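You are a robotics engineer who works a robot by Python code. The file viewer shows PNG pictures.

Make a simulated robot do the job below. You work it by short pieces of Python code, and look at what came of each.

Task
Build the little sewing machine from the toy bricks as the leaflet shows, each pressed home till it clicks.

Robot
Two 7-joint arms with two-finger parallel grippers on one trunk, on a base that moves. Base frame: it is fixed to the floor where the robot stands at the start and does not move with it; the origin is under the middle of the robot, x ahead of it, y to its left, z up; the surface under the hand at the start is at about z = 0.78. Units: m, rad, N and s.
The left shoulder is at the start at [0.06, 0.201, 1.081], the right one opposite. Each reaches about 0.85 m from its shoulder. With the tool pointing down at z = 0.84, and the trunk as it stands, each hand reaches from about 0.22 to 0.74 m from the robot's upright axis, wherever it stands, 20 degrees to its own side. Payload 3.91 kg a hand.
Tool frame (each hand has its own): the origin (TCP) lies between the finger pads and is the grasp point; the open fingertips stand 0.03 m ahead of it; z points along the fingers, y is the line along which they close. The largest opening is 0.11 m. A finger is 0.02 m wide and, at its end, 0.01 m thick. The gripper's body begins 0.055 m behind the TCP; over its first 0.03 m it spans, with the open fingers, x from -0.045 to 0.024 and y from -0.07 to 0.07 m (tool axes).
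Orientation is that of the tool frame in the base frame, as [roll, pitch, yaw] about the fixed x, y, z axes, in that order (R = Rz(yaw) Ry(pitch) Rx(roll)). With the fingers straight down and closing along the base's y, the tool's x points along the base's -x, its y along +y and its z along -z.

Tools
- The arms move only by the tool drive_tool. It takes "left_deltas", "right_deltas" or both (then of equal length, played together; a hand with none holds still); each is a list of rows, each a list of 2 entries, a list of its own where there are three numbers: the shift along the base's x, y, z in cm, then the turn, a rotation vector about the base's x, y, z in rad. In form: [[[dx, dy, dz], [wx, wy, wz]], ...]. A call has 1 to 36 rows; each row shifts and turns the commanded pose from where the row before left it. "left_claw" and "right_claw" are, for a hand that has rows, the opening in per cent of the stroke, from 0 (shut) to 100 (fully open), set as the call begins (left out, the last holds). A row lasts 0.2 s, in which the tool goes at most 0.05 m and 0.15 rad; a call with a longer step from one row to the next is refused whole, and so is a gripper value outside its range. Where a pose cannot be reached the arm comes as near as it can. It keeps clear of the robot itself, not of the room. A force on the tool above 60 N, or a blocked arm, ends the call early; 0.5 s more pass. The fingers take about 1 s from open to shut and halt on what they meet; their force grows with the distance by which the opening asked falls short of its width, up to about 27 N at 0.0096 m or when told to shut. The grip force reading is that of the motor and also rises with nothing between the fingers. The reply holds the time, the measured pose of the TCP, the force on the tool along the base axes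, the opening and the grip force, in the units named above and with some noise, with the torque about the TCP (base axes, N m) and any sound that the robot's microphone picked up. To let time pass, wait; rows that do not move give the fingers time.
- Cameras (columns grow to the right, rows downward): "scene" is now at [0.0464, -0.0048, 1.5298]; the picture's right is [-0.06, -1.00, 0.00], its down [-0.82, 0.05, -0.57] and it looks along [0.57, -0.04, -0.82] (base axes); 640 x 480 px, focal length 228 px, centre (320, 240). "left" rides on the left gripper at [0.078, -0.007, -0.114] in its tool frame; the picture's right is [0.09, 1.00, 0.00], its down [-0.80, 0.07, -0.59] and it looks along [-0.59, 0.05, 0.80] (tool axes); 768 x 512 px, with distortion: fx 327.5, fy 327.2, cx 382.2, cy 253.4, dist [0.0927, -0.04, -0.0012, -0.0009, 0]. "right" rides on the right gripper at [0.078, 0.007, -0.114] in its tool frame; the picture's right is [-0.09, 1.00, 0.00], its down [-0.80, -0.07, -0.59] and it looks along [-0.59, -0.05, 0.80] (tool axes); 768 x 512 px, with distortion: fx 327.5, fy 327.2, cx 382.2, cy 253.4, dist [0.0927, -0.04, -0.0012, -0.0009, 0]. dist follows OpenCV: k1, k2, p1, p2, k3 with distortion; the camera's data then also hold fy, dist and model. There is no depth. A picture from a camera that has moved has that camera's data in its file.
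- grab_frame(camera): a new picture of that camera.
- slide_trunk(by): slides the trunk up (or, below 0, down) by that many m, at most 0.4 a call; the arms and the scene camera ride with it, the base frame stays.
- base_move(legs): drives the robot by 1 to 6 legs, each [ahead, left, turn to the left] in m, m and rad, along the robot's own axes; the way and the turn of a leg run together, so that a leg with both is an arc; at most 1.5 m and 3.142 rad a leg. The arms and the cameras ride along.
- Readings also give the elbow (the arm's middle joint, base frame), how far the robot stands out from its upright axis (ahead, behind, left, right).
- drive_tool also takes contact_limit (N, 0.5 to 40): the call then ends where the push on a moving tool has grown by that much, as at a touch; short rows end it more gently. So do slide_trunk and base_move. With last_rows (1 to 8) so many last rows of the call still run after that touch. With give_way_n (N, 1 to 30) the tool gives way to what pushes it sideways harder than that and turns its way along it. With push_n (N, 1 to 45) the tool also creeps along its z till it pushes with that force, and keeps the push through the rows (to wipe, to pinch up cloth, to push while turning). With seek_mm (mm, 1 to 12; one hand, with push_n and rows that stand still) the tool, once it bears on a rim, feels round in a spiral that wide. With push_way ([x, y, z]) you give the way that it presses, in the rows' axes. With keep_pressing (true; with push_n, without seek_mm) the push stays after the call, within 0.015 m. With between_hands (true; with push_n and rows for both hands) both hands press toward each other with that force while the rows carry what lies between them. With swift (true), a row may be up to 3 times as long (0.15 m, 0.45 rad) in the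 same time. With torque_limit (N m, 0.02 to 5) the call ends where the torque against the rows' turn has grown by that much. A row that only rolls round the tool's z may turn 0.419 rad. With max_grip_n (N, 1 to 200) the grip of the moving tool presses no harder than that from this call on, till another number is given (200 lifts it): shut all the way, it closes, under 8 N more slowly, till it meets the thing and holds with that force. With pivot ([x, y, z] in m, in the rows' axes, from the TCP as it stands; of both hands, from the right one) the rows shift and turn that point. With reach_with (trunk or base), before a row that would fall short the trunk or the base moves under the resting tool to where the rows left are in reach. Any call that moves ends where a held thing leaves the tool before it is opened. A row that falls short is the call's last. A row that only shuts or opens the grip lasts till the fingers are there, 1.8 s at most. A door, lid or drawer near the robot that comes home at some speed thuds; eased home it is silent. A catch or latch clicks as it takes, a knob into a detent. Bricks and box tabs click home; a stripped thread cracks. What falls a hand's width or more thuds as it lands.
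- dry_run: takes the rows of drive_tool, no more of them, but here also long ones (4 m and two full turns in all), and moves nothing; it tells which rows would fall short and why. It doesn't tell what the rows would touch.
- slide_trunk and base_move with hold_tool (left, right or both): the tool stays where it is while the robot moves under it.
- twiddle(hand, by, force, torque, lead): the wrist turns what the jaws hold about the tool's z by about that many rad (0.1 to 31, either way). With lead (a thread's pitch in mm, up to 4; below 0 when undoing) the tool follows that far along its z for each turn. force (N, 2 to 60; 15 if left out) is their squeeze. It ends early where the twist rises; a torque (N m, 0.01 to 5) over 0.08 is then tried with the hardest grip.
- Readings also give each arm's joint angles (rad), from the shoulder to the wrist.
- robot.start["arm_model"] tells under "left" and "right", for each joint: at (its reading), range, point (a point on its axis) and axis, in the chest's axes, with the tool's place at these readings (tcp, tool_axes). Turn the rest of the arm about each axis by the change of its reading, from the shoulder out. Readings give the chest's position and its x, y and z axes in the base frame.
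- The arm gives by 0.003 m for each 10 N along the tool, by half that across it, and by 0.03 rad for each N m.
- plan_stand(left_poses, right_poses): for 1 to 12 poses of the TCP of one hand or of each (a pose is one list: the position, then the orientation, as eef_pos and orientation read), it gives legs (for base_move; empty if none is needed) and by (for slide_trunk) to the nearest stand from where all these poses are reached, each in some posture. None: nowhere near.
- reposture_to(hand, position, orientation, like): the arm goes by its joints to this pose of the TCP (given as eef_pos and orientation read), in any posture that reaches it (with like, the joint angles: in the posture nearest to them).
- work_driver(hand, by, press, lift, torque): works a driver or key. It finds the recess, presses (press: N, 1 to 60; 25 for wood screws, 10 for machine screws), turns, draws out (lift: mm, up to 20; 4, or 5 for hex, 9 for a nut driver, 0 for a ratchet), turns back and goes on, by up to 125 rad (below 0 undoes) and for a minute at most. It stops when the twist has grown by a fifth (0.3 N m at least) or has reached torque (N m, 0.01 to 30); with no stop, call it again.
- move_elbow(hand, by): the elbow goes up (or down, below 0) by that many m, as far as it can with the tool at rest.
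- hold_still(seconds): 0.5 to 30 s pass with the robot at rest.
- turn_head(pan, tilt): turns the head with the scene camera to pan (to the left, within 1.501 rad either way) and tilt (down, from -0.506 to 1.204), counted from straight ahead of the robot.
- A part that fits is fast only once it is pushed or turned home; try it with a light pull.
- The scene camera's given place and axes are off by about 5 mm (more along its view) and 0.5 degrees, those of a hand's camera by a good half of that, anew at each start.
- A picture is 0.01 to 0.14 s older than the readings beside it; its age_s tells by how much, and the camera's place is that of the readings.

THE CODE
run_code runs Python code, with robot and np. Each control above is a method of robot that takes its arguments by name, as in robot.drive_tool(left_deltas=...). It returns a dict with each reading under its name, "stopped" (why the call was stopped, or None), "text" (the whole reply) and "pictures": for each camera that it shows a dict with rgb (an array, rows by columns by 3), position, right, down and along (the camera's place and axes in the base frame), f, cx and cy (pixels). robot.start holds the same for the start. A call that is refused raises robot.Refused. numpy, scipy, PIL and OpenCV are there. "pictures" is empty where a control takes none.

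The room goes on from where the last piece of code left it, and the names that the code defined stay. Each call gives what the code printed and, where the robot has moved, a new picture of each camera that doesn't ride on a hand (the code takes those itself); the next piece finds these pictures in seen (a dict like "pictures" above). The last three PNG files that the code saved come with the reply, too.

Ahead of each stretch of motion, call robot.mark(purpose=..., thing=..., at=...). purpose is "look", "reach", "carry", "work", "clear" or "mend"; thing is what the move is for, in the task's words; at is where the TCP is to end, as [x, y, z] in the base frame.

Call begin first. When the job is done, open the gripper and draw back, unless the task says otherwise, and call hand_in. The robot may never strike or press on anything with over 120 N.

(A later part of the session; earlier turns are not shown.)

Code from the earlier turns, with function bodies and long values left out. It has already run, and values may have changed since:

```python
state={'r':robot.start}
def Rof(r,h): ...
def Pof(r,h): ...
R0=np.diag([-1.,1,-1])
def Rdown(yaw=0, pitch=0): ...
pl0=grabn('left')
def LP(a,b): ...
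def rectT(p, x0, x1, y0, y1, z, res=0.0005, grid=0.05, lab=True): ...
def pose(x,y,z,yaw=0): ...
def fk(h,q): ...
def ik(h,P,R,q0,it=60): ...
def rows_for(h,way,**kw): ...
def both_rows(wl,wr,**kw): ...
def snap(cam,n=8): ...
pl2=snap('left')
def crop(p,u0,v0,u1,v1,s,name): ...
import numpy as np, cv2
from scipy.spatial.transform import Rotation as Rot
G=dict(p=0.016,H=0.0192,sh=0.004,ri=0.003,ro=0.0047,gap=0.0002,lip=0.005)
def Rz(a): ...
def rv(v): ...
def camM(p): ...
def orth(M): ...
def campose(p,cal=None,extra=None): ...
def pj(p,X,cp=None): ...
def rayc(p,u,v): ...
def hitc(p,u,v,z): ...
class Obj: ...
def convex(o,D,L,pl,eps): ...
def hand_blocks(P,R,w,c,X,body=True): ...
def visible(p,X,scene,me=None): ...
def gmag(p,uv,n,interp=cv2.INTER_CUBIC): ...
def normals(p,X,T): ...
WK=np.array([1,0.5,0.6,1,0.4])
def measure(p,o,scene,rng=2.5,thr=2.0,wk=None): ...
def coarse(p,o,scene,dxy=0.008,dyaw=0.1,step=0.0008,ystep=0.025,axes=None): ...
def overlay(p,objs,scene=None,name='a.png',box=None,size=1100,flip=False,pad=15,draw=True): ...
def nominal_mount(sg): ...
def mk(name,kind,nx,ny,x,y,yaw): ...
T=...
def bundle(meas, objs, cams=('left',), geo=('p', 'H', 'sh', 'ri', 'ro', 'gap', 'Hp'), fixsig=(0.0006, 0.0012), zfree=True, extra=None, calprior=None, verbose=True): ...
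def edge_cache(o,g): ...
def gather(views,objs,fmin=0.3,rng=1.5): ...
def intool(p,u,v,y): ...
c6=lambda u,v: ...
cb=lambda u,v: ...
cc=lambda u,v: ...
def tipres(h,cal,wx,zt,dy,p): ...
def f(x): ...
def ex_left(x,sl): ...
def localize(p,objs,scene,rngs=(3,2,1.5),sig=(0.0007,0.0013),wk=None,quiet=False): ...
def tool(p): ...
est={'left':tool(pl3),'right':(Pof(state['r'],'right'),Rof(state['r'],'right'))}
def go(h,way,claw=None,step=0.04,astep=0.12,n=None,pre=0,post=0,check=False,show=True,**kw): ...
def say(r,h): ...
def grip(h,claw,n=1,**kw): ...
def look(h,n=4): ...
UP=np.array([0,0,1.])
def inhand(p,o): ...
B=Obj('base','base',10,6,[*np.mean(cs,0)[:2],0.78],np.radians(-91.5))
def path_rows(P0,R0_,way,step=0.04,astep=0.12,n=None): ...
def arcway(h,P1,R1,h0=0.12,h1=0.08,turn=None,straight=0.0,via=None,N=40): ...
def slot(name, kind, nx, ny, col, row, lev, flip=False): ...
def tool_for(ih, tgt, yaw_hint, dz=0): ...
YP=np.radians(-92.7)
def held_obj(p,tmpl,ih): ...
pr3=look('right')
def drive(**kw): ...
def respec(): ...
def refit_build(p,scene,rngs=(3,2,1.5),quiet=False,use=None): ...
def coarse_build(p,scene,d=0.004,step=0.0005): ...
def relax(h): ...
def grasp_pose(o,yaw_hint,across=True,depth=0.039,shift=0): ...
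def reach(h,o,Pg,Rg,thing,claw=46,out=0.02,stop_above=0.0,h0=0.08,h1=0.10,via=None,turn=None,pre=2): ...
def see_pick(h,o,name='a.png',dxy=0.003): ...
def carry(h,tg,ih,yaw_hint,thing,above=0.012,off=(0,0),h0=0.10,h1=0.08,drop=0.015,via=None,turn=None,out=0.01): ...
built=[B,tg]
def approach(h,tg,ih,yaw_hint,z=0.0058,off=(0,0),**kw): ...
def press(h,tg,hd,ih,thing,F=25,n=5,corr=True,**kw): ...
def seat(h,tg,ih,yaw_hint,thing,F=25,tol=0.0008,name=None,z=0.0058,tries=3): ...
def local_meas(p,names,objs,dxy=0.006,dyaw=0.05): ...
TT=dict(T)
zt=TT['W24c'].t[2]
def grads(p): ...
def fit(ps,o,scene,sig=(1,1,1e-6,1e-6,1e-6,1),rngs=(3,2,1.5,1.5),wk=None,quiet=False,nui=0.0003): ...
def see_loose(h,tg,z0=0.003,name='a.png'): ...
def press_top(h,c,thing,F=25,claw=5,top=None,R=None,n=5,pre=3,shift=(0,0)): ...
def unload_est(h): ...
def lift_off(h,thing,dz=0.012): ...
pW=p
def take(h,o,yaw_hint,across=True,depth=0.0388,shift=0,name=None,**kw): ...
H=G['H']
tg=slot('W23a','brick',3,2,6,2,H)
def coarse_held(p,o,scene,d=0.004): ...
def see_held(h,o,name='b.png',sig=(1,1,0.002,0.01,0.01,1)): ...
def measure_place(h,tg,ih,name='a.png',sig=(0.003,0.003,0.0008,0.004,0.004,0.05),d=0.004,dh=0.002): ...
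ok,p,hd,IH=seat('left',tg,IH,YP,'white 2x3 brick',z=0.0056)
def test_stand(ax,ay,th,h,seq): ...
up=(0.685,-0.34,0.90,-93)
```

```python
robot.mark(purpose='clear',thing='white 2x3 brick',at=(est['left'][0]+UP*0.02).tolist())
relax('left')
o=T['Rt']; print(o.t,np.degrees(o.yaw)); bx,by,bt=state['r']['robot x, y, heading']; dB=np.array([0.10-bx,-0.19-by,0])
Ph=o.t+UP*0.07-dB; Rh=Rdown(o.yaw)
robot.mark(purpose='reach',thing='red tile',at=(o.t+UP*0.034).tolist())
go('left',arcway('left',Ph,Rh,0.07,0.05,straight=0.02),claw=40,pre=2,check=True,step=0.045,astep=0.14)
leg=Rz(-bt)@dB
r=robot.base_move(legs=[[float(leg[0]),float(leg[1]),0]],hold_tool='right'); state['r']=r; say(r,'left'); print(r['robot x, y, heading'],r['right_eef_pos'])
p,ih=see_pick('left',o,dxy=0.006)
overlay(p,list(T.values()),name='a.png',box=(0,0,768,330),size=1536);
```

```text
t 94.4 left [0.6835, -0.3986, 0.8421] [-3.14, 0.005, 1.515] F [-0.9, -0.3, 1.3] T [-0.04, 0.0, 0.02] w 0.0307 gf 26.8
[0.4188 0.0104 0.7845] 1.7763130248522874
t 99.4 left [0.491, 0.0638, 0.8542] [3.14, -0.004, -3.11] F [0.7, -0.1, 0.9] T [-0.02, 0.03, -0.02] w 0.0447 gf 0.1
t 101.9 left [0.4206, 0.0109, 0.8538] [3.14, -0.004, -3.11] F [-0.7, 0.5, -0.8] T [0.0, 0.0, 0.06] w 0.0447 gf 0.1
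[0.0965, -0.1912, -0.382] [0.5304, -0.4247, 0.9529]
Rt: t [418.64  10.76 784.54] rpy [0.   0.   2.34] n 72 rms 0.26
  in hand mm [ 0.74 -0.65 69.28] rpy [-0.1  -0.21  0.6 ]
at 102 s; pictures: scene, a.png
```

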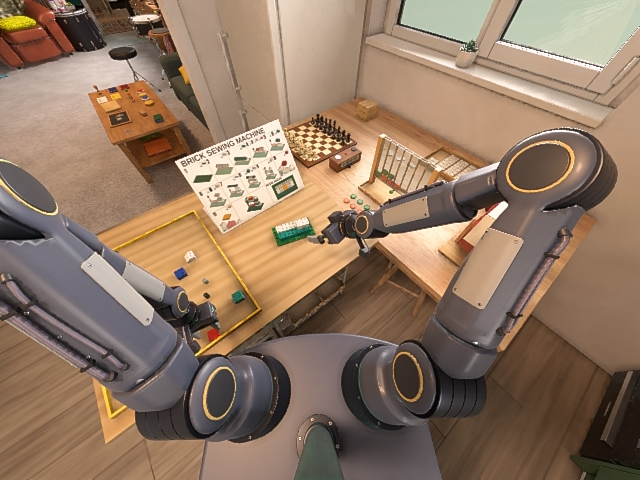

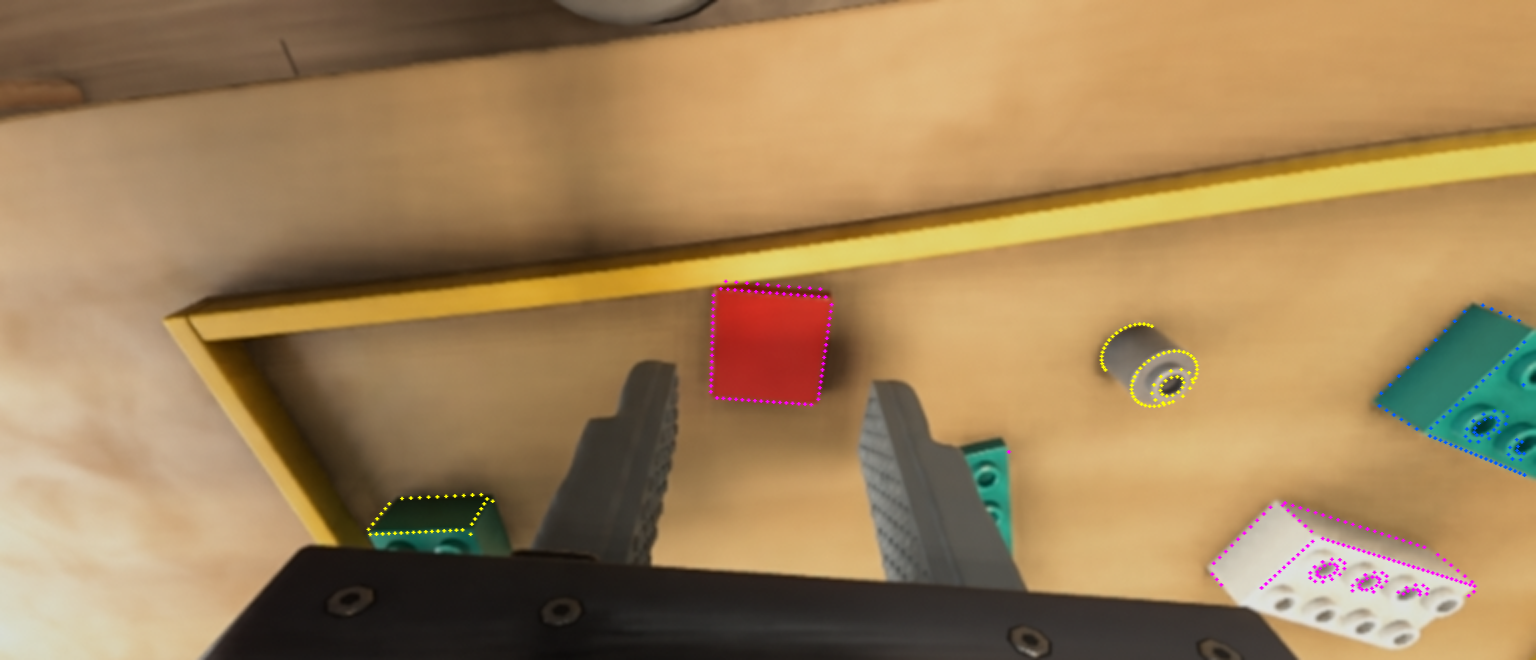

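```python
pRt=p
def tric(obs):
    A=np.zeros((3,3)); b=np.zeros(3)
    for q,u,v in obs:
        c,d=rayc(q,u,v); M=np.eye(3)-np.outer(d,d); A+=M; b+=M@c
    return np.linalg.solve(A,b)
h2=lambda u,v:((u+.5)/2-.5,(v+.5)/2-.5)
c0=tric([(pRt,*h2(164,320)),(pl0,*h2(167,150))]); print('rim corner',c0)
for q in((400,320),(560,302),(720,283),(830,270),(1100,234)): print(hitc(pRt,*h2(*q),c0[2]))
# tile thickness from the oblique view of the orange tile
localize(pW,[TT[n] for n in('W23b','Sb')]+[Obj('x','brick',3,2,[0.68465,0.25713,zt],np.radians(97.79))],list(T.values()))
for Hp in (0.0045,0.0055,0.0064):
    G['Hp']=Hp; c=T['Ot'].copy(); fit([pW,pl2],c,[c],nui=1e-6); 
G['Hp']=0.0064
c=T['Ot'].copy(); fit([pW,pl2],c,[c],sig=(1,1,1,1e-6,1e-6,1),nui=0.001); print(c.nui*1000)
overlay(pW,[c],name='a.png',size=900);
```

```text
rim corner [ 0.4308 -0.1471  0.792 ]
[ 0.4226 -0.0874  0.792 ]
[ 0.412  -0.0455  0.792 ]
[ 0.4017 -0.004   0.792 ]
[0.3951 0.024  0.792 ]
[0.3797 0.0886 0.792 ]
  view fix [-0.16  0.28 -0.02 -1.05  0.79  2.75] n 445 rms 0.43
Ot: t [563.81 283.19 784.54] rpy [ 0.    0.   -0.07] n 117 rms 0.57
Ot: t [563.72 283.46 784.54] rpy [ 0.   0.  -0.3] n 114 rms 0.28
Ot: t [563.27 283.44 784.54] rpy [-0.    0.    0.13] n 147 rms 0.34
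Ot: t [563.41 283.43 784.85] rpy [-0.    0.    0.18] n 147 rms 0.29
[ 0.     -0.     -0.0578  0.0976]
at 102 s; pictures: a.png
```

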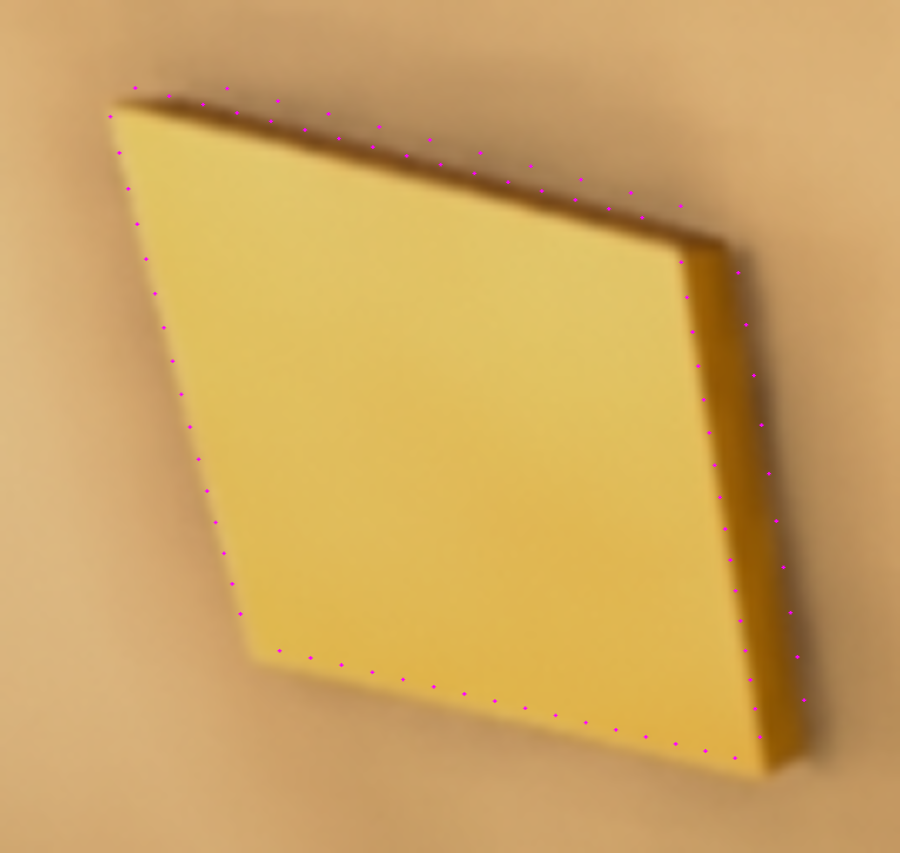

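```python
for Hp in (0.004,0.0045,0.005,0.0055,0.006):
    G['Hp']=Hp; c=T['Ot'].copy(); coarse(pW,c,[c],0.003,0.02,step=0.0004); fit(pW,c,[c],sig=(1,1,1,1e-6,1e-6,1),nui=0.0005); print(Hp,'-> thickness',Hp*1000-c.nui[3]*3000,'top',c.t[2]+Hp,c.nui*1000)
G['Hp']=0.0048; c=T['Ot'].copy(); coarse(pW,c,[c],0.003,0.02,step=0.0004); fit(pW,c,[c],nui=1e-6)
overlay(pW,[c],name='a.png',size=700);
crop(pRt,340,125,430,215,9,'b.png')
```

```text
Ot: t [563.44 282.38 787.33] rpy [0.   0.   0.13] n 79 rms 0.24
0.004 -> thickness 4.591496340032338 top 0.7913326762879043 [ 0.      0.      0.0095 -0.1972]
Ot: t [563.46 282.39 786.87] rpy [0.   0.   0.12] n 79 rms 0.16
0.0045 -> thickness 5.35724779411365 top 0.7913659728838898 [ 0.     -0.      0.0161 -0.2857]
Ot: t [563.44 282.37 786.33] rpy [0.   0.   0.12] n 80 rms 0.16
0.005 -> thickness 5.537438390160302 top 0.791325451223918 [ 0.     -0.      0.0104 -0.1791]
Ot: t [563.39 282.35 785.75] rpy [0.   0.   0.13] n 80 rms 0.16
0.0055 -> thickness 5.65090918309994 top 0.7912520647983472 [-0.      0.      0.003  -0.0503]
Ot: t [563.35 282.33 785.19] rpy [0.   0.   0.12] n 80 rms 0.16
0.006 -> thickness 5.772701638052033 top 0.791191236107496 [ 0.     -0.     -0.0046  0.0758]
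Ot: t [562.05 281.86 784.54] rpy [-0.    0.    0.24] n 80 rms 0.50
at 102 s; pictures: a.png, b.png
```

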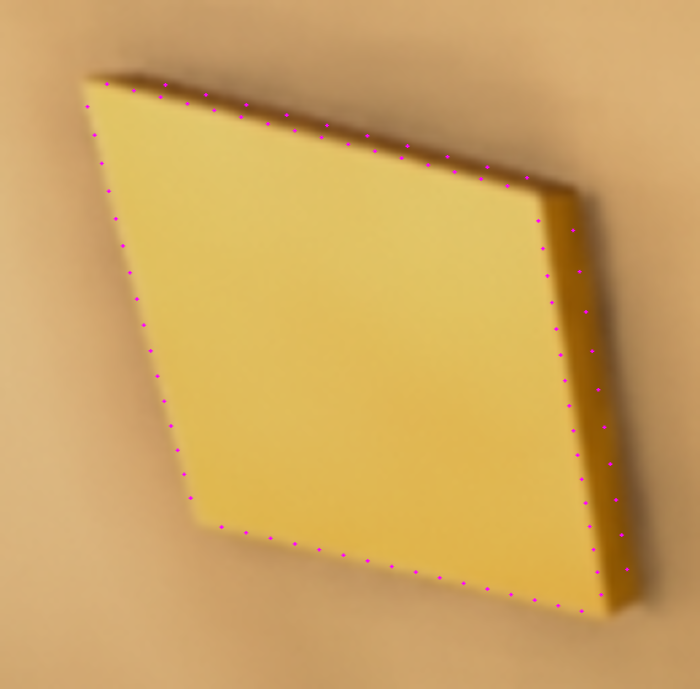

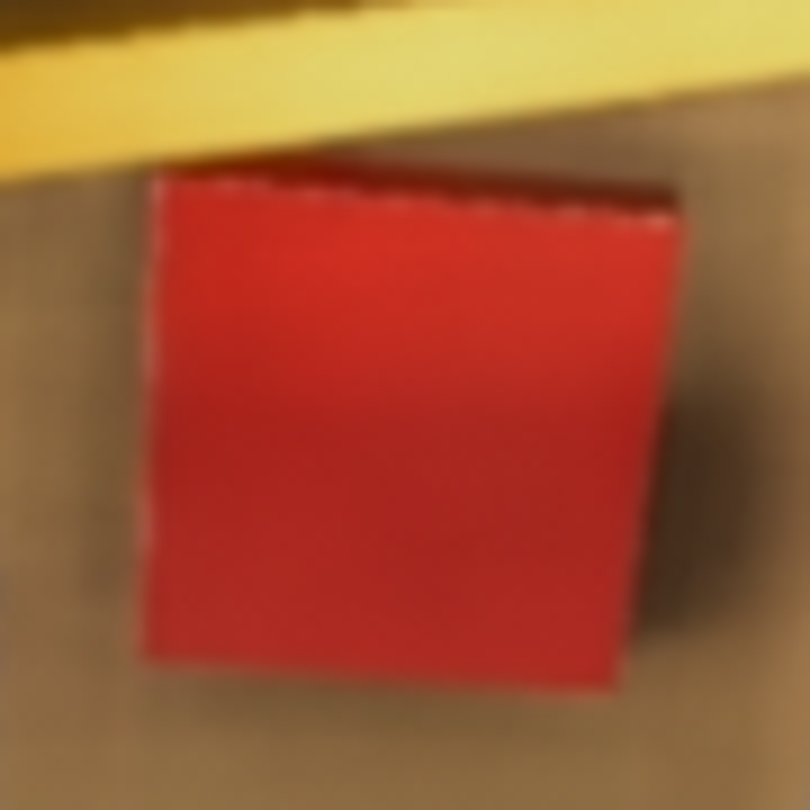

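```python
G['Hp']=0.0064; o=T['Rt']; sc=list(T.values())
localize(pRt,[T[n] for n in('Gb','T23','W24a','T22b')],sc); fit(pRt,o,sc); inhand(pRt,o); est['left']=tool(pRt)
Pg,Rg=grasp_pose(o,0,depth=0.0343,shift=-0.0015)
go('left',[(Pg,Rg)],step=0.012,claw=36,contact_limit=6)
p=look('left'); c=o.copy(); coarse(p,c,[c],0.003,0.02,step=0.0004); fit(p,c,[c],sig=(1,1,0.002,1e-6,1e-6,1),nui=0.0001); ih=inhand(p,c); print(tool(p)[0])
overlay(p,[c],name='a.png',size=700,pad=50);
```

```text
view fix [-0.18 -0.43  1.09  0.09 -0.01  0.21] n 338 rms 0.26
Rt: t [418.9   10.44 784.54] rpy [0.   0.   2.37] n 73 rms 0.26
  in hand mm [ 0.29 -0.59 70.37] rpy [-0.1  -0.21  0.63]
t 103.7 left [0.4211, 0.0112, 0.8169] [-3.14, -0.001, -3.102] F [-0.2, 0.2, -0.2] T [0.01, 0.0, 0.0] w 0.0393 gf 0.1
Rt: t [418.49  12.15 784.68] rpy [0.   0.   1.86] n 72 rms 0.37
  in hand mm [ 1.15 -0.2  33.98] rpy [ 0.08 -0.02 -0.35]
[0.4196 0.0124 0.8187]
at 104 s; pictures: scene, a.png
```

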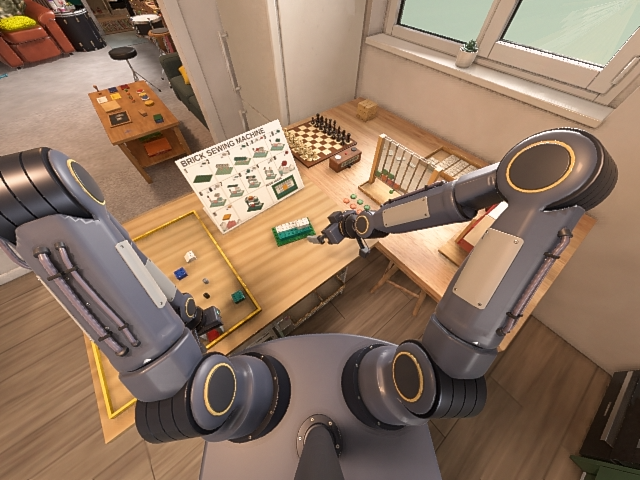

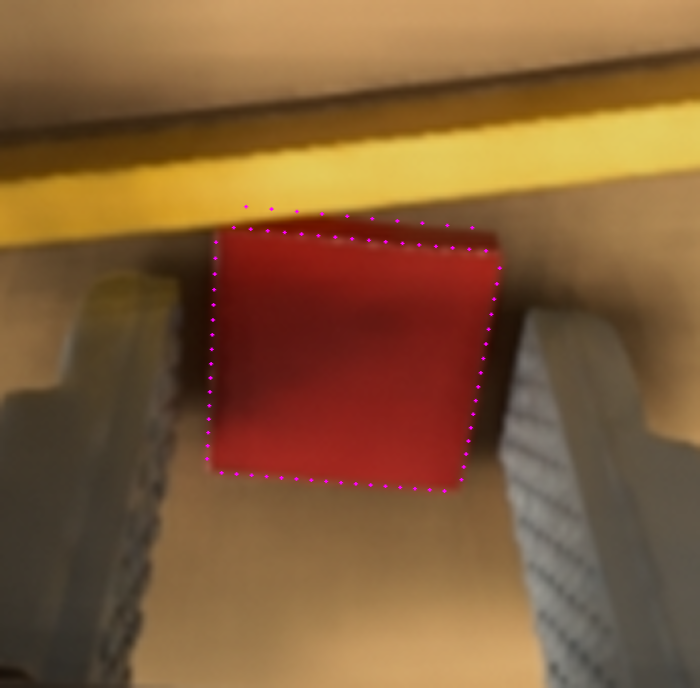

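```python
o.t=c.t.copy(); o.R=c.R.copy()
grip('left',0); p,IH=see_held('left',o,name=None,sig=(1,1,0.0005,0.004,0.004,1))
if 0.028<state['r']['left_grip_width']<0.033:
    del T['Rt']; tg=slot('Rt','tile',2,2,3,2,H)
    carry('left',tg,IH,YP,'red tile',above=0.012,h0=0.07,h1=0.06,drop=0.015,out=0.015)
    p,hd,IH=measure_place('left',tg,IH,d=0.004,sig=(0.003,0.003,0.0003,0.004,0.004,0.05))
```

```text
t 104.4 left [0.4208, 0.0112, 0.8167] [-3.14, -0.003, -3.102] F [0.0, -0.4, 0.3] T [-0.04, 0.0, 0.01] w 0.031 gf 26.7
Rt: t [418.49  12.53 784.66] rpy [-0.08  0.11  2.57] n 44 rms 0.27
  in hand mm [ 0.75  0.08 33.81] rpy [-0.    0.01  0.36]
t 108.0 left [0.6867, -0.345, 0.8491] [3.141, 0.001, 1.515] F [-0.5, 0.0, 0.2] T [0.01, -0.01, -0.07] w 0.031 gf 26.6
  build [ 685.6 -356.4] yaw -93.12 step [ 0.12 -0.12  1.17 -0.35 -0.38 -0.59] n 947 rms 0.41
  in hand mm [ 0.6  -0.02 33.79] rpy [-0.   -0.    0.08]
  off target u,v,z mm [ 3.89  0.36 11.43] rpy [-0.02 -0.14 -0.1 ] n 46 rms 0.19
at 108 s; pictures: scene, a.png
```

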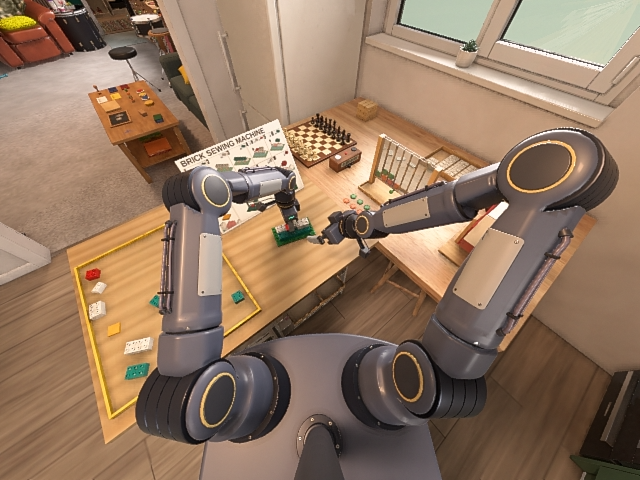

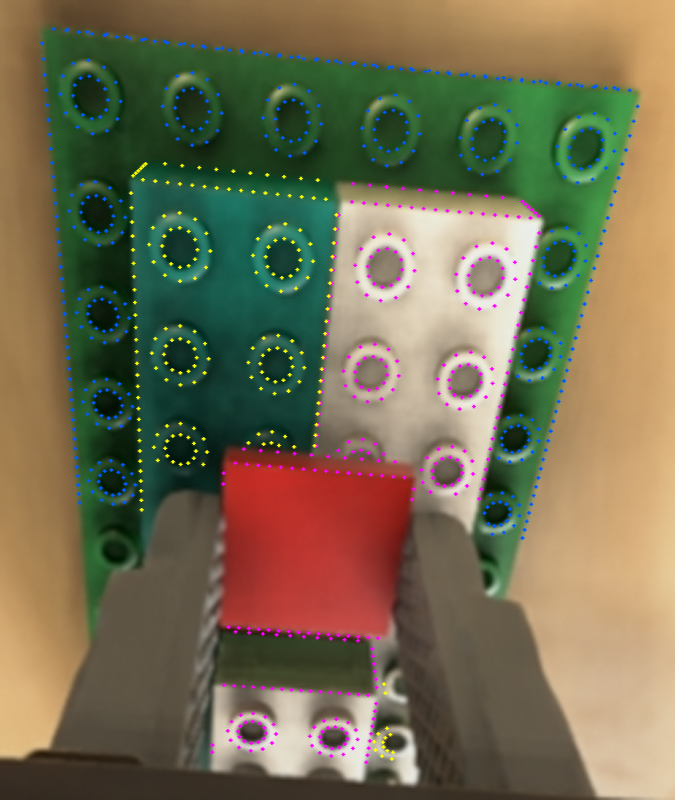

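```python
RFIX=pr3['fix'].copy()
def side(pL=None,extra=(),name=None):
    global RFIX
    q=look('right'); q['fix']=RFIX.copy()
    if pL is not None: q['others']=[(*tool(pL),pL['w'])]
    s2=built+list(extra); Xs=[];Ts=[];Ws=[]
    for o in built:
        L,Tn,K=o.edges(); X=L@o.R.T+o.t; v=visible(q,X,s2,o); Xs.append(X[v]);Ts.append((Tn@o.R.T)[v]);Ws.append(WK[K[v]])
    X,Tn,W=map(np.concatenate,(Xs,Ts,Ws)); uv,n=normals(q,X,Tn); s=np.arange(-6,6.1,0.5); D=np.array([[a,b] for a in s for b in s])
    sc=(np.sqrt(gmag(q,uv[None]+D[:,None],n[None],cv2.INTER_LINEAR))*W).mean(1); d=D[sc.argmax()]
    M=campose(q)[1]; q['fix'][:3]-=M[:,:2]@d*0.30/327
    localize(q,built,s2,sig=(0.006,0.006),rngs=(2.5,2,1.5)); RFIX=q['fix'].copy(); return q
def two_view(p,hd,tg,name='b.png',sig=(0.003,0.003,0.002,1e-6,1e-6,0.03)):
    q=side(p,[hd]); c=hd.copy(); s2=built+[c]; fit([p,q],c,s2,sig=sig,quiet=True,nui=0.0002)
    c.off=B.R.T@(c.t-tg.t); c.ang=hd.ang; print('  two views off u,v,z',np.round(c.off*1000,2),'n',c.n,'rms %.2f'%c.rms)
    uv=pj(q,c.t)[0].astype(int)
    if name: overlay(q,[c]+built,s2,name=name,box=(uv[0]-45,uv[1]-30,uv[0]+45,uv[1]+35),flip=True,size=900)
    return q,c
approach('left',tg,IH,YP,z=0.0058)
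p,hd,IH=measure_place('left',tg,IH,d=0.002,sig=(0.003,0.003,0.0003,0.004,0.004,0.05),name=None)
q,c=two_view(p,hd,tg)
```

```text
t 108.9 left [0.6876, -0.3412, 0.8426] [3.141, 0.001, 1.515] F [-0.6, 0.1, -0.9] T [0.03, -0.03, 0.0] w 0.031 gf 26.8
  build [ 685.  -355.8] yaw -93.01 step [ 0.35  0.09  2.02 -1.17 -0.55 -0.56] n 858 rms 0.44
  in hand mm [ 0.62  0.06 33.77] rpy [-0.01 -0.02  0.18]
  off target u,v,z mm [-0.65  0.75  5.98] rpy [-0.04 -0.13  0.03] n 44 rms 0.29
  view fix [-3.39  3.11 -0.42  0.83 -1.47  3.01] n 1269 rms 0.39
  two views off u,v,z [-0.83  0.73  6.35] n 72 rms 0.30
at 109 s; pictures: scene, b.png
```

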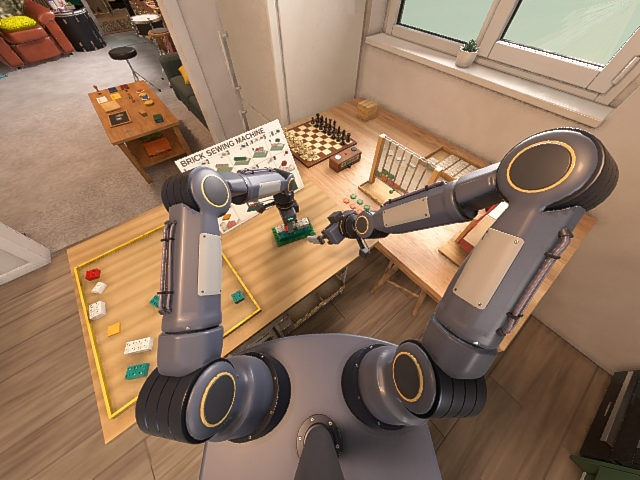

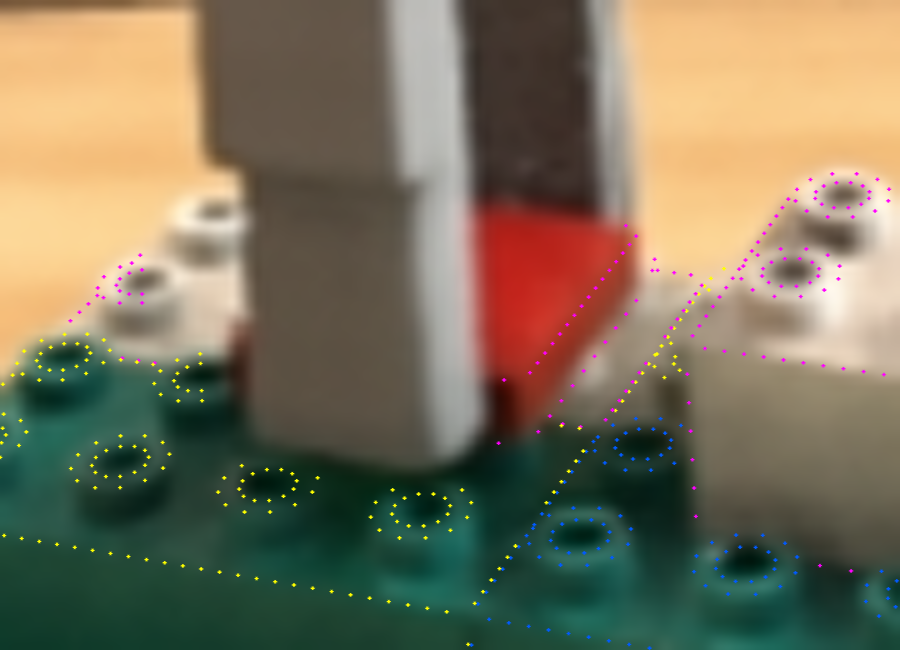

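```python
IH=inhand(p,c); approach('left',tg,IH,YP,z=0.005)
p,hd,IH=measure_place('left',tg,IH,d=0.002,sig=(0.003,0.003,0.0003,0.004,0.004,0.05),name=None)
if np.abs(hd.off[:2]).max()<0.0009:
    ok=press('left',tg,hd,IH,'red tile',F=8,n=4)
    p,hd,IH=measure_place('left',tg,IH,d=0.002,sig=(0.003,0.003,0.0003,0.01,0.01,0.05),name=None)
    q,c=two_view(p,hd,tg)
```

```text
in hand mm [ 0.81  0.04 33.4 ] rpy [-0.01 -0.02  0.16]
t 109.2 left [0.6879, -0.3425, 0.8421] [3.141, 0.001, 1.515] F [-0.1, 0.0, 0.1] T [0.0, -0.01, -0.01] w 0.031 gf 27.3
  build [ 685.7 -357.7] yaw -93.20 step [ 0.23 -0.36  6.68  0.73 -0.61 -0.2 ] n 867 rms 0.43
  in hand mm [ 0.8   0.01 33.39] rpy [-0.01 -0.04  0.11]
  off target u,v,z mm [-0.01  0.23  5.3 ] rpy [ 0.06 -0.16  0.01] n 43 rms 0.28
t 110.2 left [0.686, -0.3422, 0.8382] [3.141, -0.001, 1.515] F [-1.3, 2.0, 8.9] T [0.1, 0.08, -0.02] w 0.031 gf 27.1
  build [ 685.2 -356.2] yaw -93.09 step [ 0.01 -0.08  1.92  0.3  -0.61 -0.41] n 850 rms 0.44
  in hand mm [ 0.84  0.02 33.38] rpy [-0.04 -0.11  0.21]
  off target u,v,z mm [ 0.17 -0.07  2.81] rpy [-0.06 -0.12  0.22] n 46 rms 0.30
  view fix [-3.44  3.11 -0.17  0.36 -1.    2.24] n 1226 rms 0.39
  two views off u,v,z [ 0.13 -0.08  2.9 ] n 75 rms 0.31
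at 110 s; pictures: scene, b.png
```

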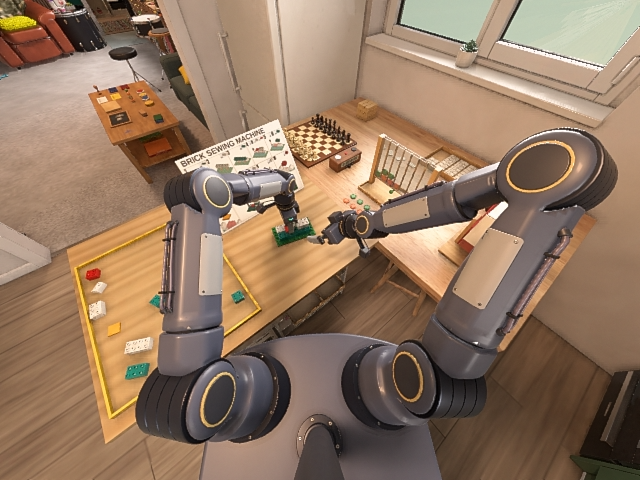

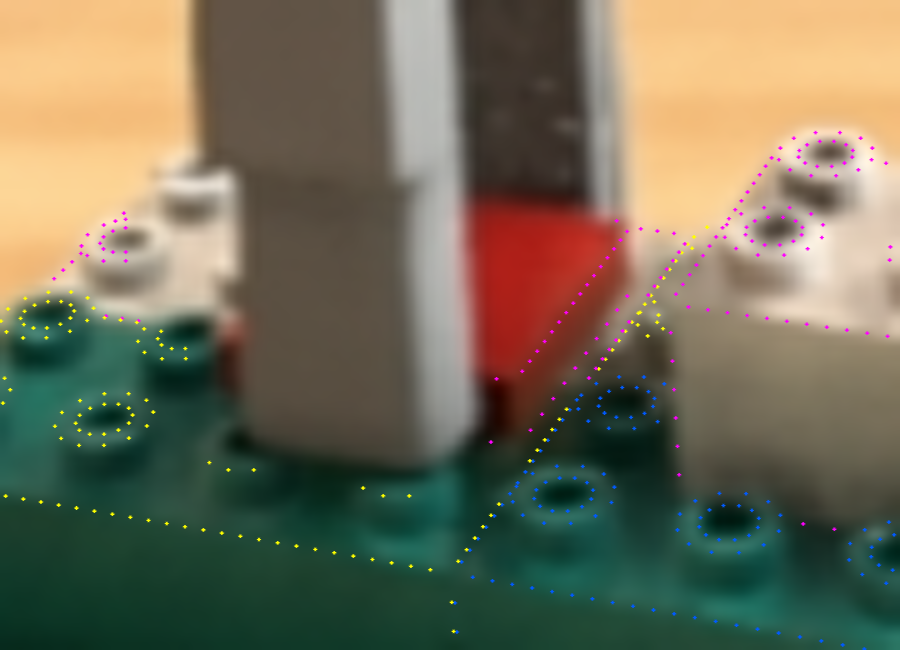

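```python
relax('left'); P,R=est['left']
go('left',[(P+UP*0.0085,R)],claw=32,pre=3,n=2)
p,c2=see_loose('left',tg,z0=0.0028,name=None)
c.t[:2]=tg.t[:2]
if np.abs(c2.off[:2]).max()<0.0015:
    ok=press_top('left',c,'red tile',F=20,claw=6); print(ok)
p=look('left'); q=side(p); overlay(q,[tg]+built,name='b.png',flip=True,size=1000,draw=False);
```

```text
t 110.8 left [0.6861, -0.3422, 0.8382] [3.141, -0.001, 1.515] F [-0.6, 0.2, 0.8] T [0.02, -0.02, -0.01] w 0.031 gf 27.2
t 112.6 left [0.6877, -0.3426, 0.8499] [3.141, -0.001, 1.515] F [0.7, 0.3, 0.3] T [-0.01, 0.03, -0.02] w 0.0351 gf 0.1
  build [ 685.7 -357.9] yaw -93.18 step [ 0.02 -0.18 -1.62 -0.43 -0.52 -0.54] n 967 rms 0.41
  loose off u,v,z mm [ 0.41 -0.14  2.43] rpy [-0.81 -0.45  0.03] n 74 rms 0.19
t 114.8 left [0.6866, -0.3416, 0.8476] [-3.14, -0.001, 1.515] F [-0.1, -0.3, 0.7] T [-0.01, 0.01, 0.01] w 0.0056 gf 0.1
t 116.0 left [0.6869, -0.3422, 0.8422] [3.141, -0.002, 1.514] F [-3.4, 3.8, 22.2] T [0.16, 0.14, -0.03] w 0.0056 gf 0.1
    | heard: click
True
  view fix [-3.51  1.92 -0.53  0.61 -1.58  0.43] n 1341 rms 0.40
at 116 s; pictures: scene, b.png
```

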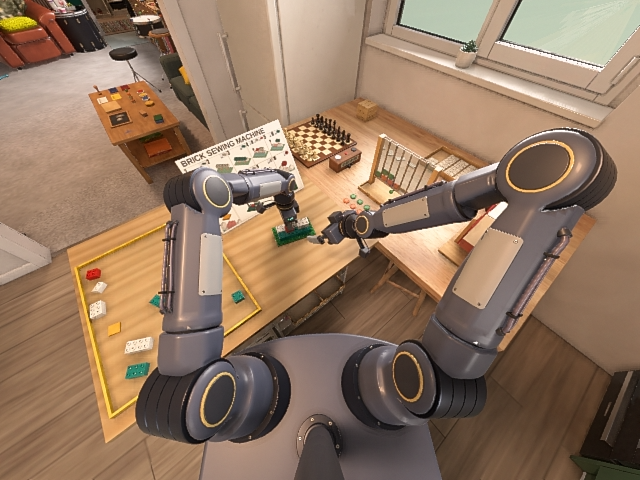

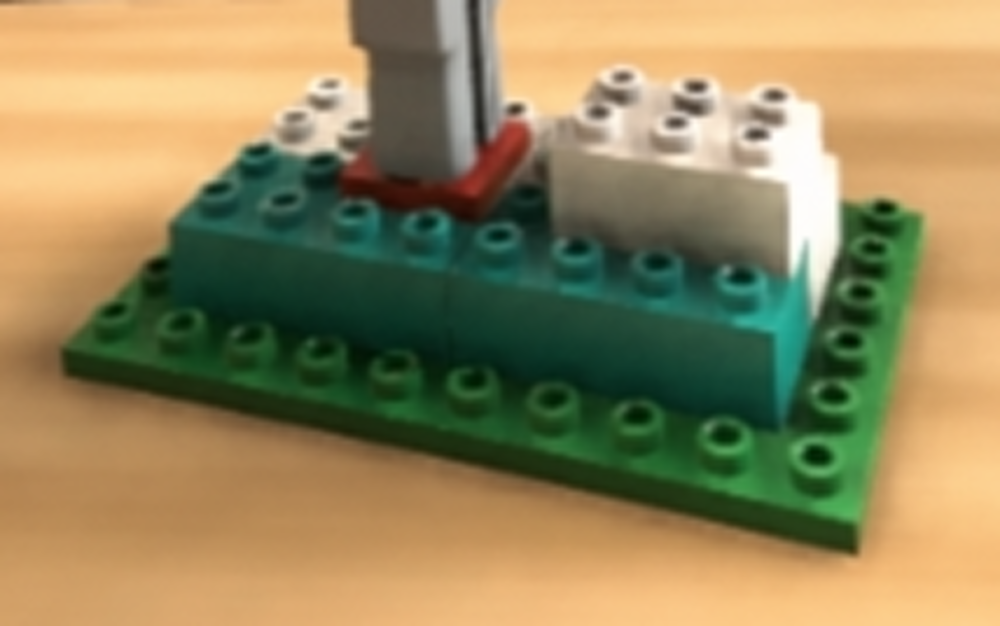

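```python
built.append(tg); est['left']=tool(p)
lift_off('left','red tile')
o=T['Gb']; Pg,Rg=grasp_pose(o,YP); print(Pg)
reach('left',o,Pg,Rg,'grey round brick',claw=28,stop_above=0.025,h0=0.06,h1=0.07,pre=0,out=0,via=[0.56,-0.05,0.90])
p,ih=see_pick('left',o,dxy=0.005)
overlay(p,list(T.values()),name='a.png',box=(0,0,768,330),size=1300);
```

```text
t 116.8 left [0.6851, -0.342, 0.8506] [-3.141, 0.0, 1.514] F [-0.6, -0.3, -0.7] T [-0.03, 0.01, -0.01] w 0.0056 gf 0.0
[0.4103 0.1143 0.8235]
t 120.3 left [0.4107, 0.1144, 0.8444] [3.137, 0.006, 1.524] F [0.1, -0.1, -0.2] T [0.04, 0.04, -0.02] w 0.0305 gf 0.1
Gb: t [409.37 113.71 784.54] rpy [ 0.   -0.   -0.02] n 79 rms 0.36
  in hand mm [-0.63 -0.54 60.41] rpy [ 0.24  0.2  92.82]
at 120 s; pictures: scene, a.png
```

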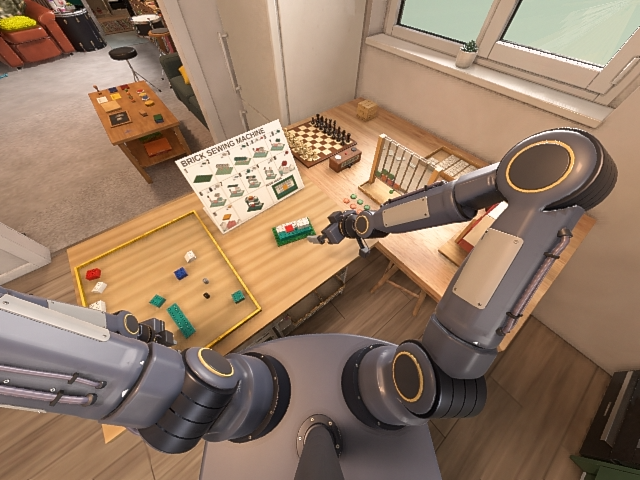

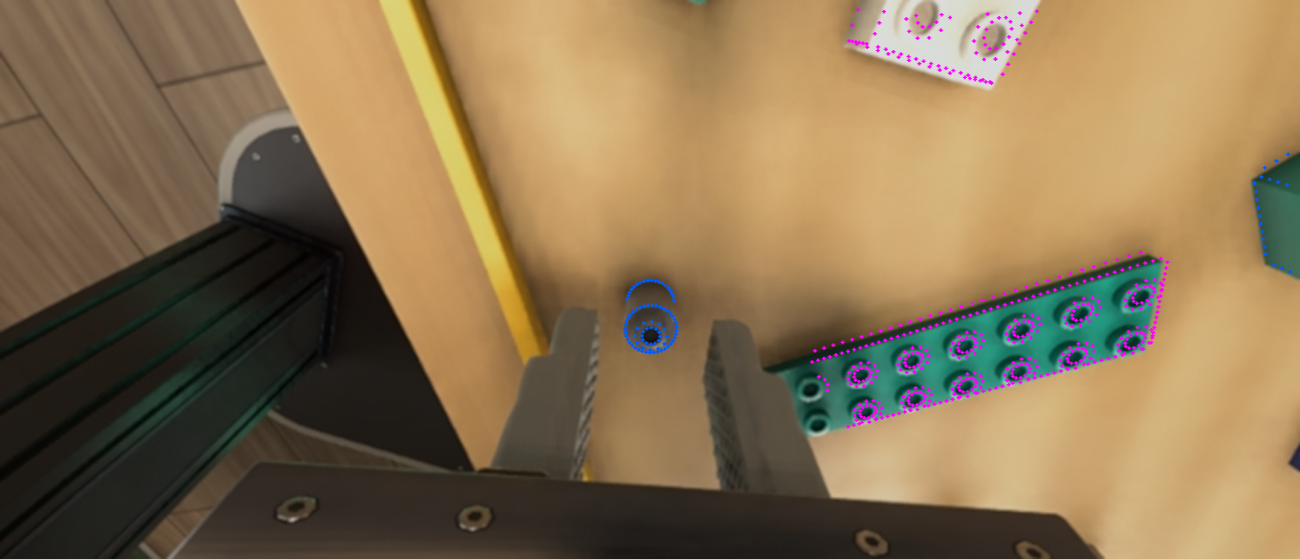

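```python
pGb=p; sc=list(T.values()); c=T['P28'].copy(); coarse(p,c,[c],0.003,0.02,step=0.0005); fit(p,c,[c],sig=(1,1,1,1e-6,1e-6,1)); print(c.nui*1000)
p,IH=take('left',o,YP,depth=0.0388,name='b.png')
if 0.012<state['r']['left_grip_width']<0.017:
    del T['Gb']; tg=slot('Gb','round',1,1,1,2,H)
    carry('left',tg,IH,YP,'grey round brick',above=0.011,h0=0.07,h1=0.06,drop=0.012,out=0.015,via=[0.56,-0.05,0.90])
    SR=(0.003,0.003,0.0004,0.01,0.01,1e-6)
    p,hd,IH=measure_place('left',tg,IH,d=0.004,sig=SR)
```

```text
P28: t [505.58  95.62 784.41] rpy [ 0.    0.   21.25] n 404 rms 0.19
[ 0.1051 -0.035   0.1601  0.1391]
t 121.2 left [0.4109, 0.1133, 0.8245] [-3.137, -0.007, 1.525] F [0.3, -1.0, -0.6] T [-0.02, 0.01, 0.02] w 0.0305 gf 0.1
t 121.9 left [0.4101, 0.1138, 0.8245] [-3.135, -0.007, 1.525] F [0.1, -0.2, 0.3] T [-0.02, 0.01, 0.0] w 0.0147 gf 26.2
Gb: t [409.59 113.24 784.35] rpy [ 0.12 -0.01 -0.02] n 53 rms 0.37
  in hand mm [-0.72  0.28 39.58] rpy [-0.3  -0.24 92.65]
t 125.4 left [0.6818, -0.301, 0.8533] [3.14, 0.0, 1.525] F [-0.1, 0.3, -0.7] T [0.03, -0.01, -0.01] w 0.0147 gf 26.8
  build [ 684.4 -357.7] yaw -93.30 step [-0.39  0.23 -2.17 -0.64 -0.19 -0.22] n 454 rms 0.34
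  in hand mm [-0.67  0.28 39.58] rpy [-0.21 -0.18 92.65]
  off target u,v,z mm [ 0.98  1.41 10.21] rpy [-0.31 -0.3   3.32] n 53 rms 0.31
at 125 s; pictures: scene, b.png, a.png
```

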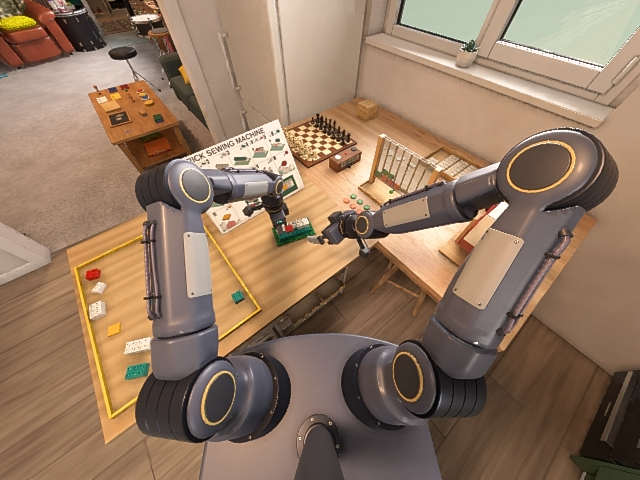

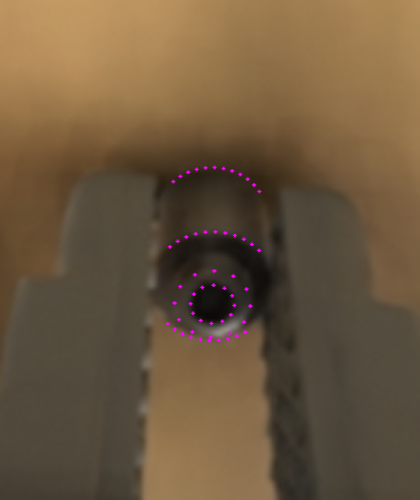

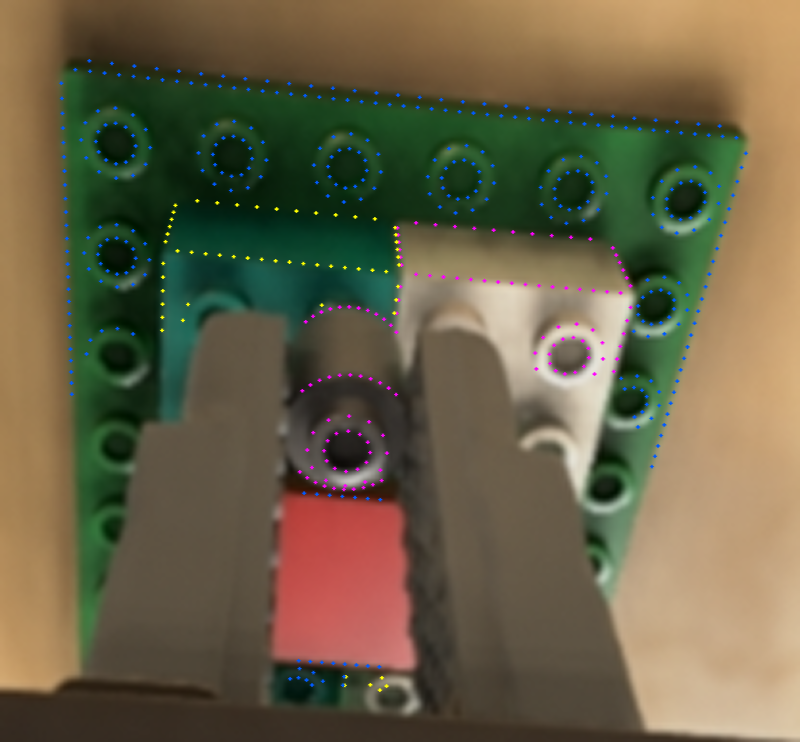

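```python
approach('left',tg,IH,YP,z=0.0058)
p,hd,IH=measure_place('left',tg,IH,d=0.002,sig=SR,name=None)
q,c=two_view(p,hd,tg)
```

```text
t 125.9 left [0.6794, -0.3007, 0.8515] [3.14, 0.0, 1.525] F [-0.4, 0.4, 0.2] T [0.03, -0.01, -0.01] w 0.0147 gf 27.0
  build [ 685.6 -356.8] yaw -93.31 step [ 0.19 -0.59 -0.02  0.94 -0.33 -0.29] n 438 rms 0.35
  in hand mm [-0.65  0.23 39.58] rpy [-0.11 -0.1  92.65]
  off target u,v,z mm [ 0.02 -0.6   6.51] rpy [-0.23 -0.27  3.34] n 57 rms 0.30
  view fix [-4.16  3.1   0.56  0.53 -0.25 -1.57] n 1441 rms 0.40
  two views off u,v,z [ 0.11 -0.56  6.38] n 75 rms 0.36
at 126 s; pictures: scene, b.png
```

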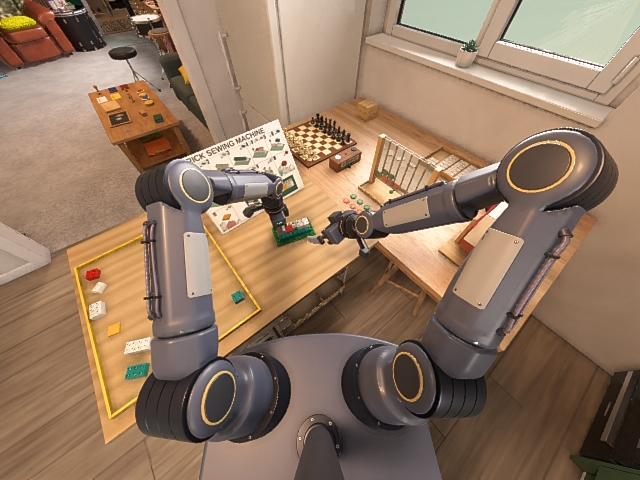

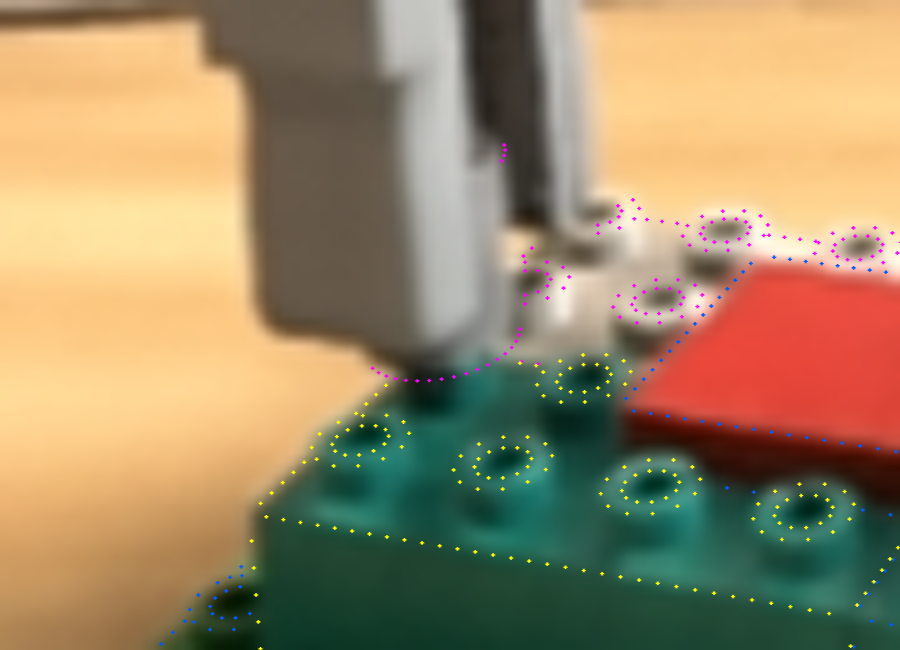

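```python
ok=press('left',tg,hd,IH,'grey round brick',F=12,n=5); print(ok)
p,hd,IH=measure_place('left',tg,IH,d=0.002,sig=SR,name=None)
```

```text
t 127.1 left [0.6802, -0.3013, 0.8439] [3.14, -0.001, 1.525] F [-2.0, 2.8, 13.2] T [0.08, 0.13, -0.01] w 0.0147 gf 27.0
    | heard: click
True
  build [ 684.2 -358.3] yaw -93.20 step [ 0.18  0.52  1.85 -0.66 -0.16 -0.19] n 407 rms 0.34
  in hand mm [-0.7   0.25 39.58] rpy [-0.05 -0.05 92.65]
  off target u,v,z mm [0.25 0.41 0.26] rpy [-0.06 -0.09  3.23] n 55 rms 0.32
at 127 s; pictures: scene
```

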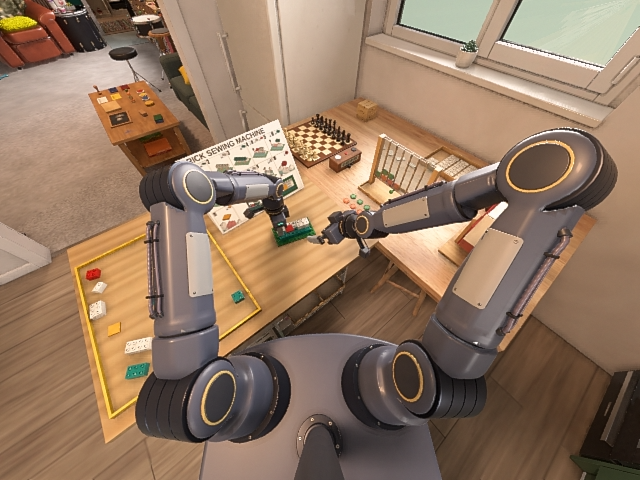

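```python
built.append(tg)
def let_go(h,thing):
    robot.mark(purpose='clear',thing=thing,at=(est[h][0]+UP*0.02).tolist()); relax(h)
def box_pts(o):
    a,b=o.half(); return np.array([[x,y,z] for x in np.linspace(-a,a,2*o.nx+1) for y in np.linspace(-b,b,2*o.ny+1) for z in (0,o.h())])
def clearance(way,w,ih=None,obj=None,skip=()):
    # least distance from fingertips / held piece to other things along a way
    pts=[[x,s*(w/2+y),z] for x in(-.01,0,.01) for s in(-1,1) for y,z in((0,.032),(.01,.032),(.02,.013))]
    if ih is not None: pts+=list(box_pts(obj)@ih[1].T+ih[0])
    pts=np.array(pts); best=(9,None,None)
    for k,(P,R) in enumerate(way):
        X=pts@R.T+P
        for o in built+list(T.values()):
            if o.name in skip: continue
            a,b=o.half(); Y=(X-o.t)@o.R; top=o.h()+(0 if o.kind=='tile' else G['sh'])
            d=np.linalg.norm(np.maximum(np.stack([np.abs(Y[:,0])-a,np.abs(Y[:,1])-b,Y[:,2]-top],1),0),axis=1).min()
            if d<best[0]: best=(d,o.name,k)
    return best
def reach(h,o,Pg,Rg,thing,claw=46,out=0.02,stop_above=0.025,h0=0.07,h1=0.07,via=None,turn=None,pre=2):
    robot.mark(purpose='reach',thing=thing,at=Pg.tolist())
    way=arcway(h,Pg+UP*max(0.025,stop_above),Rg,h0,h1,straight=out,via=via,turn=turn)
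    cl=clearance(way[2:],claw*0.0011); print('  path clearance',cl); assert cl[0]>0.008
    if stop_above<0.025: way+=[(Pg+UP*stop_above,Rg)]
    return go(h,way,claw=claw,pre=pre,check=True,step=0.045,astep=0.14)
def carry(h,tg,ih,yaw_hint,thing,above=0.011,off=(0,0),h0=0.08,h1=0.06,drop=0.012,via=None,turn=None,out=0.015):
    P,R=tool_for(ih,tg,yaw_hint); robot.mark(purpose='carry',thing=thing,at=P.tolist())
    P=P+UP*above+B.R@np.array([*off,0])
    way=arcway(h,P+UP*drop,R,h0,h1,straight=out,via=via,turn=turn)
    cl=clearance(way[3:-2],state['r'][f'{h}_grip_width'],ih,tg); print('  path clearance',cl); assert cl[0]>0.008
    return go(h,way+[(P,R)],check=True,step=0.045,astep=0.14)
let_go('left','grey round brick')
o=T['T23']; Pg,Rg=grasp_pose(o,YP); print(Pg)
reach('left',o,Pg,Rg,'teal 2x3 brick',claw=44,via=[0.56,0.0,0.90])
p,ih=see_pick('left',o,dxy=0.005)
overlay(p,list(T.values()),name='a.png',box=(0,0,768,330),size=1100);
```

```text
t 127.7 left [0.6803, -0.3013, 0.8439] [3.141, -0.001, 1.525] F [0.5, 0.2, 1.9] T [0.05, 0.03, -0.01] w 0.0147 gf 26.4
[0.4087 0.2175 0.8235]
  path clearance (np.float64(0.011993061065368068), 'T23', 38)
t 132.6 left [0.41, 0.2196, 0.8467] [-3.139, 0.004, 1.33] F [0.3, 0.4, -0.6] T [0.0, -0.02, 0.03] w 0.0485 gf 0.0
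T23: t [407.23 216.95 784.54] rpy [ 0.   -0.   76.01] n 242 rms 0.29
  in hand mm [-3.37 -0.68 62.11] rpy [ -0.18  -0.33 179.88]
at 133 s; pictures: scene, a.png
```

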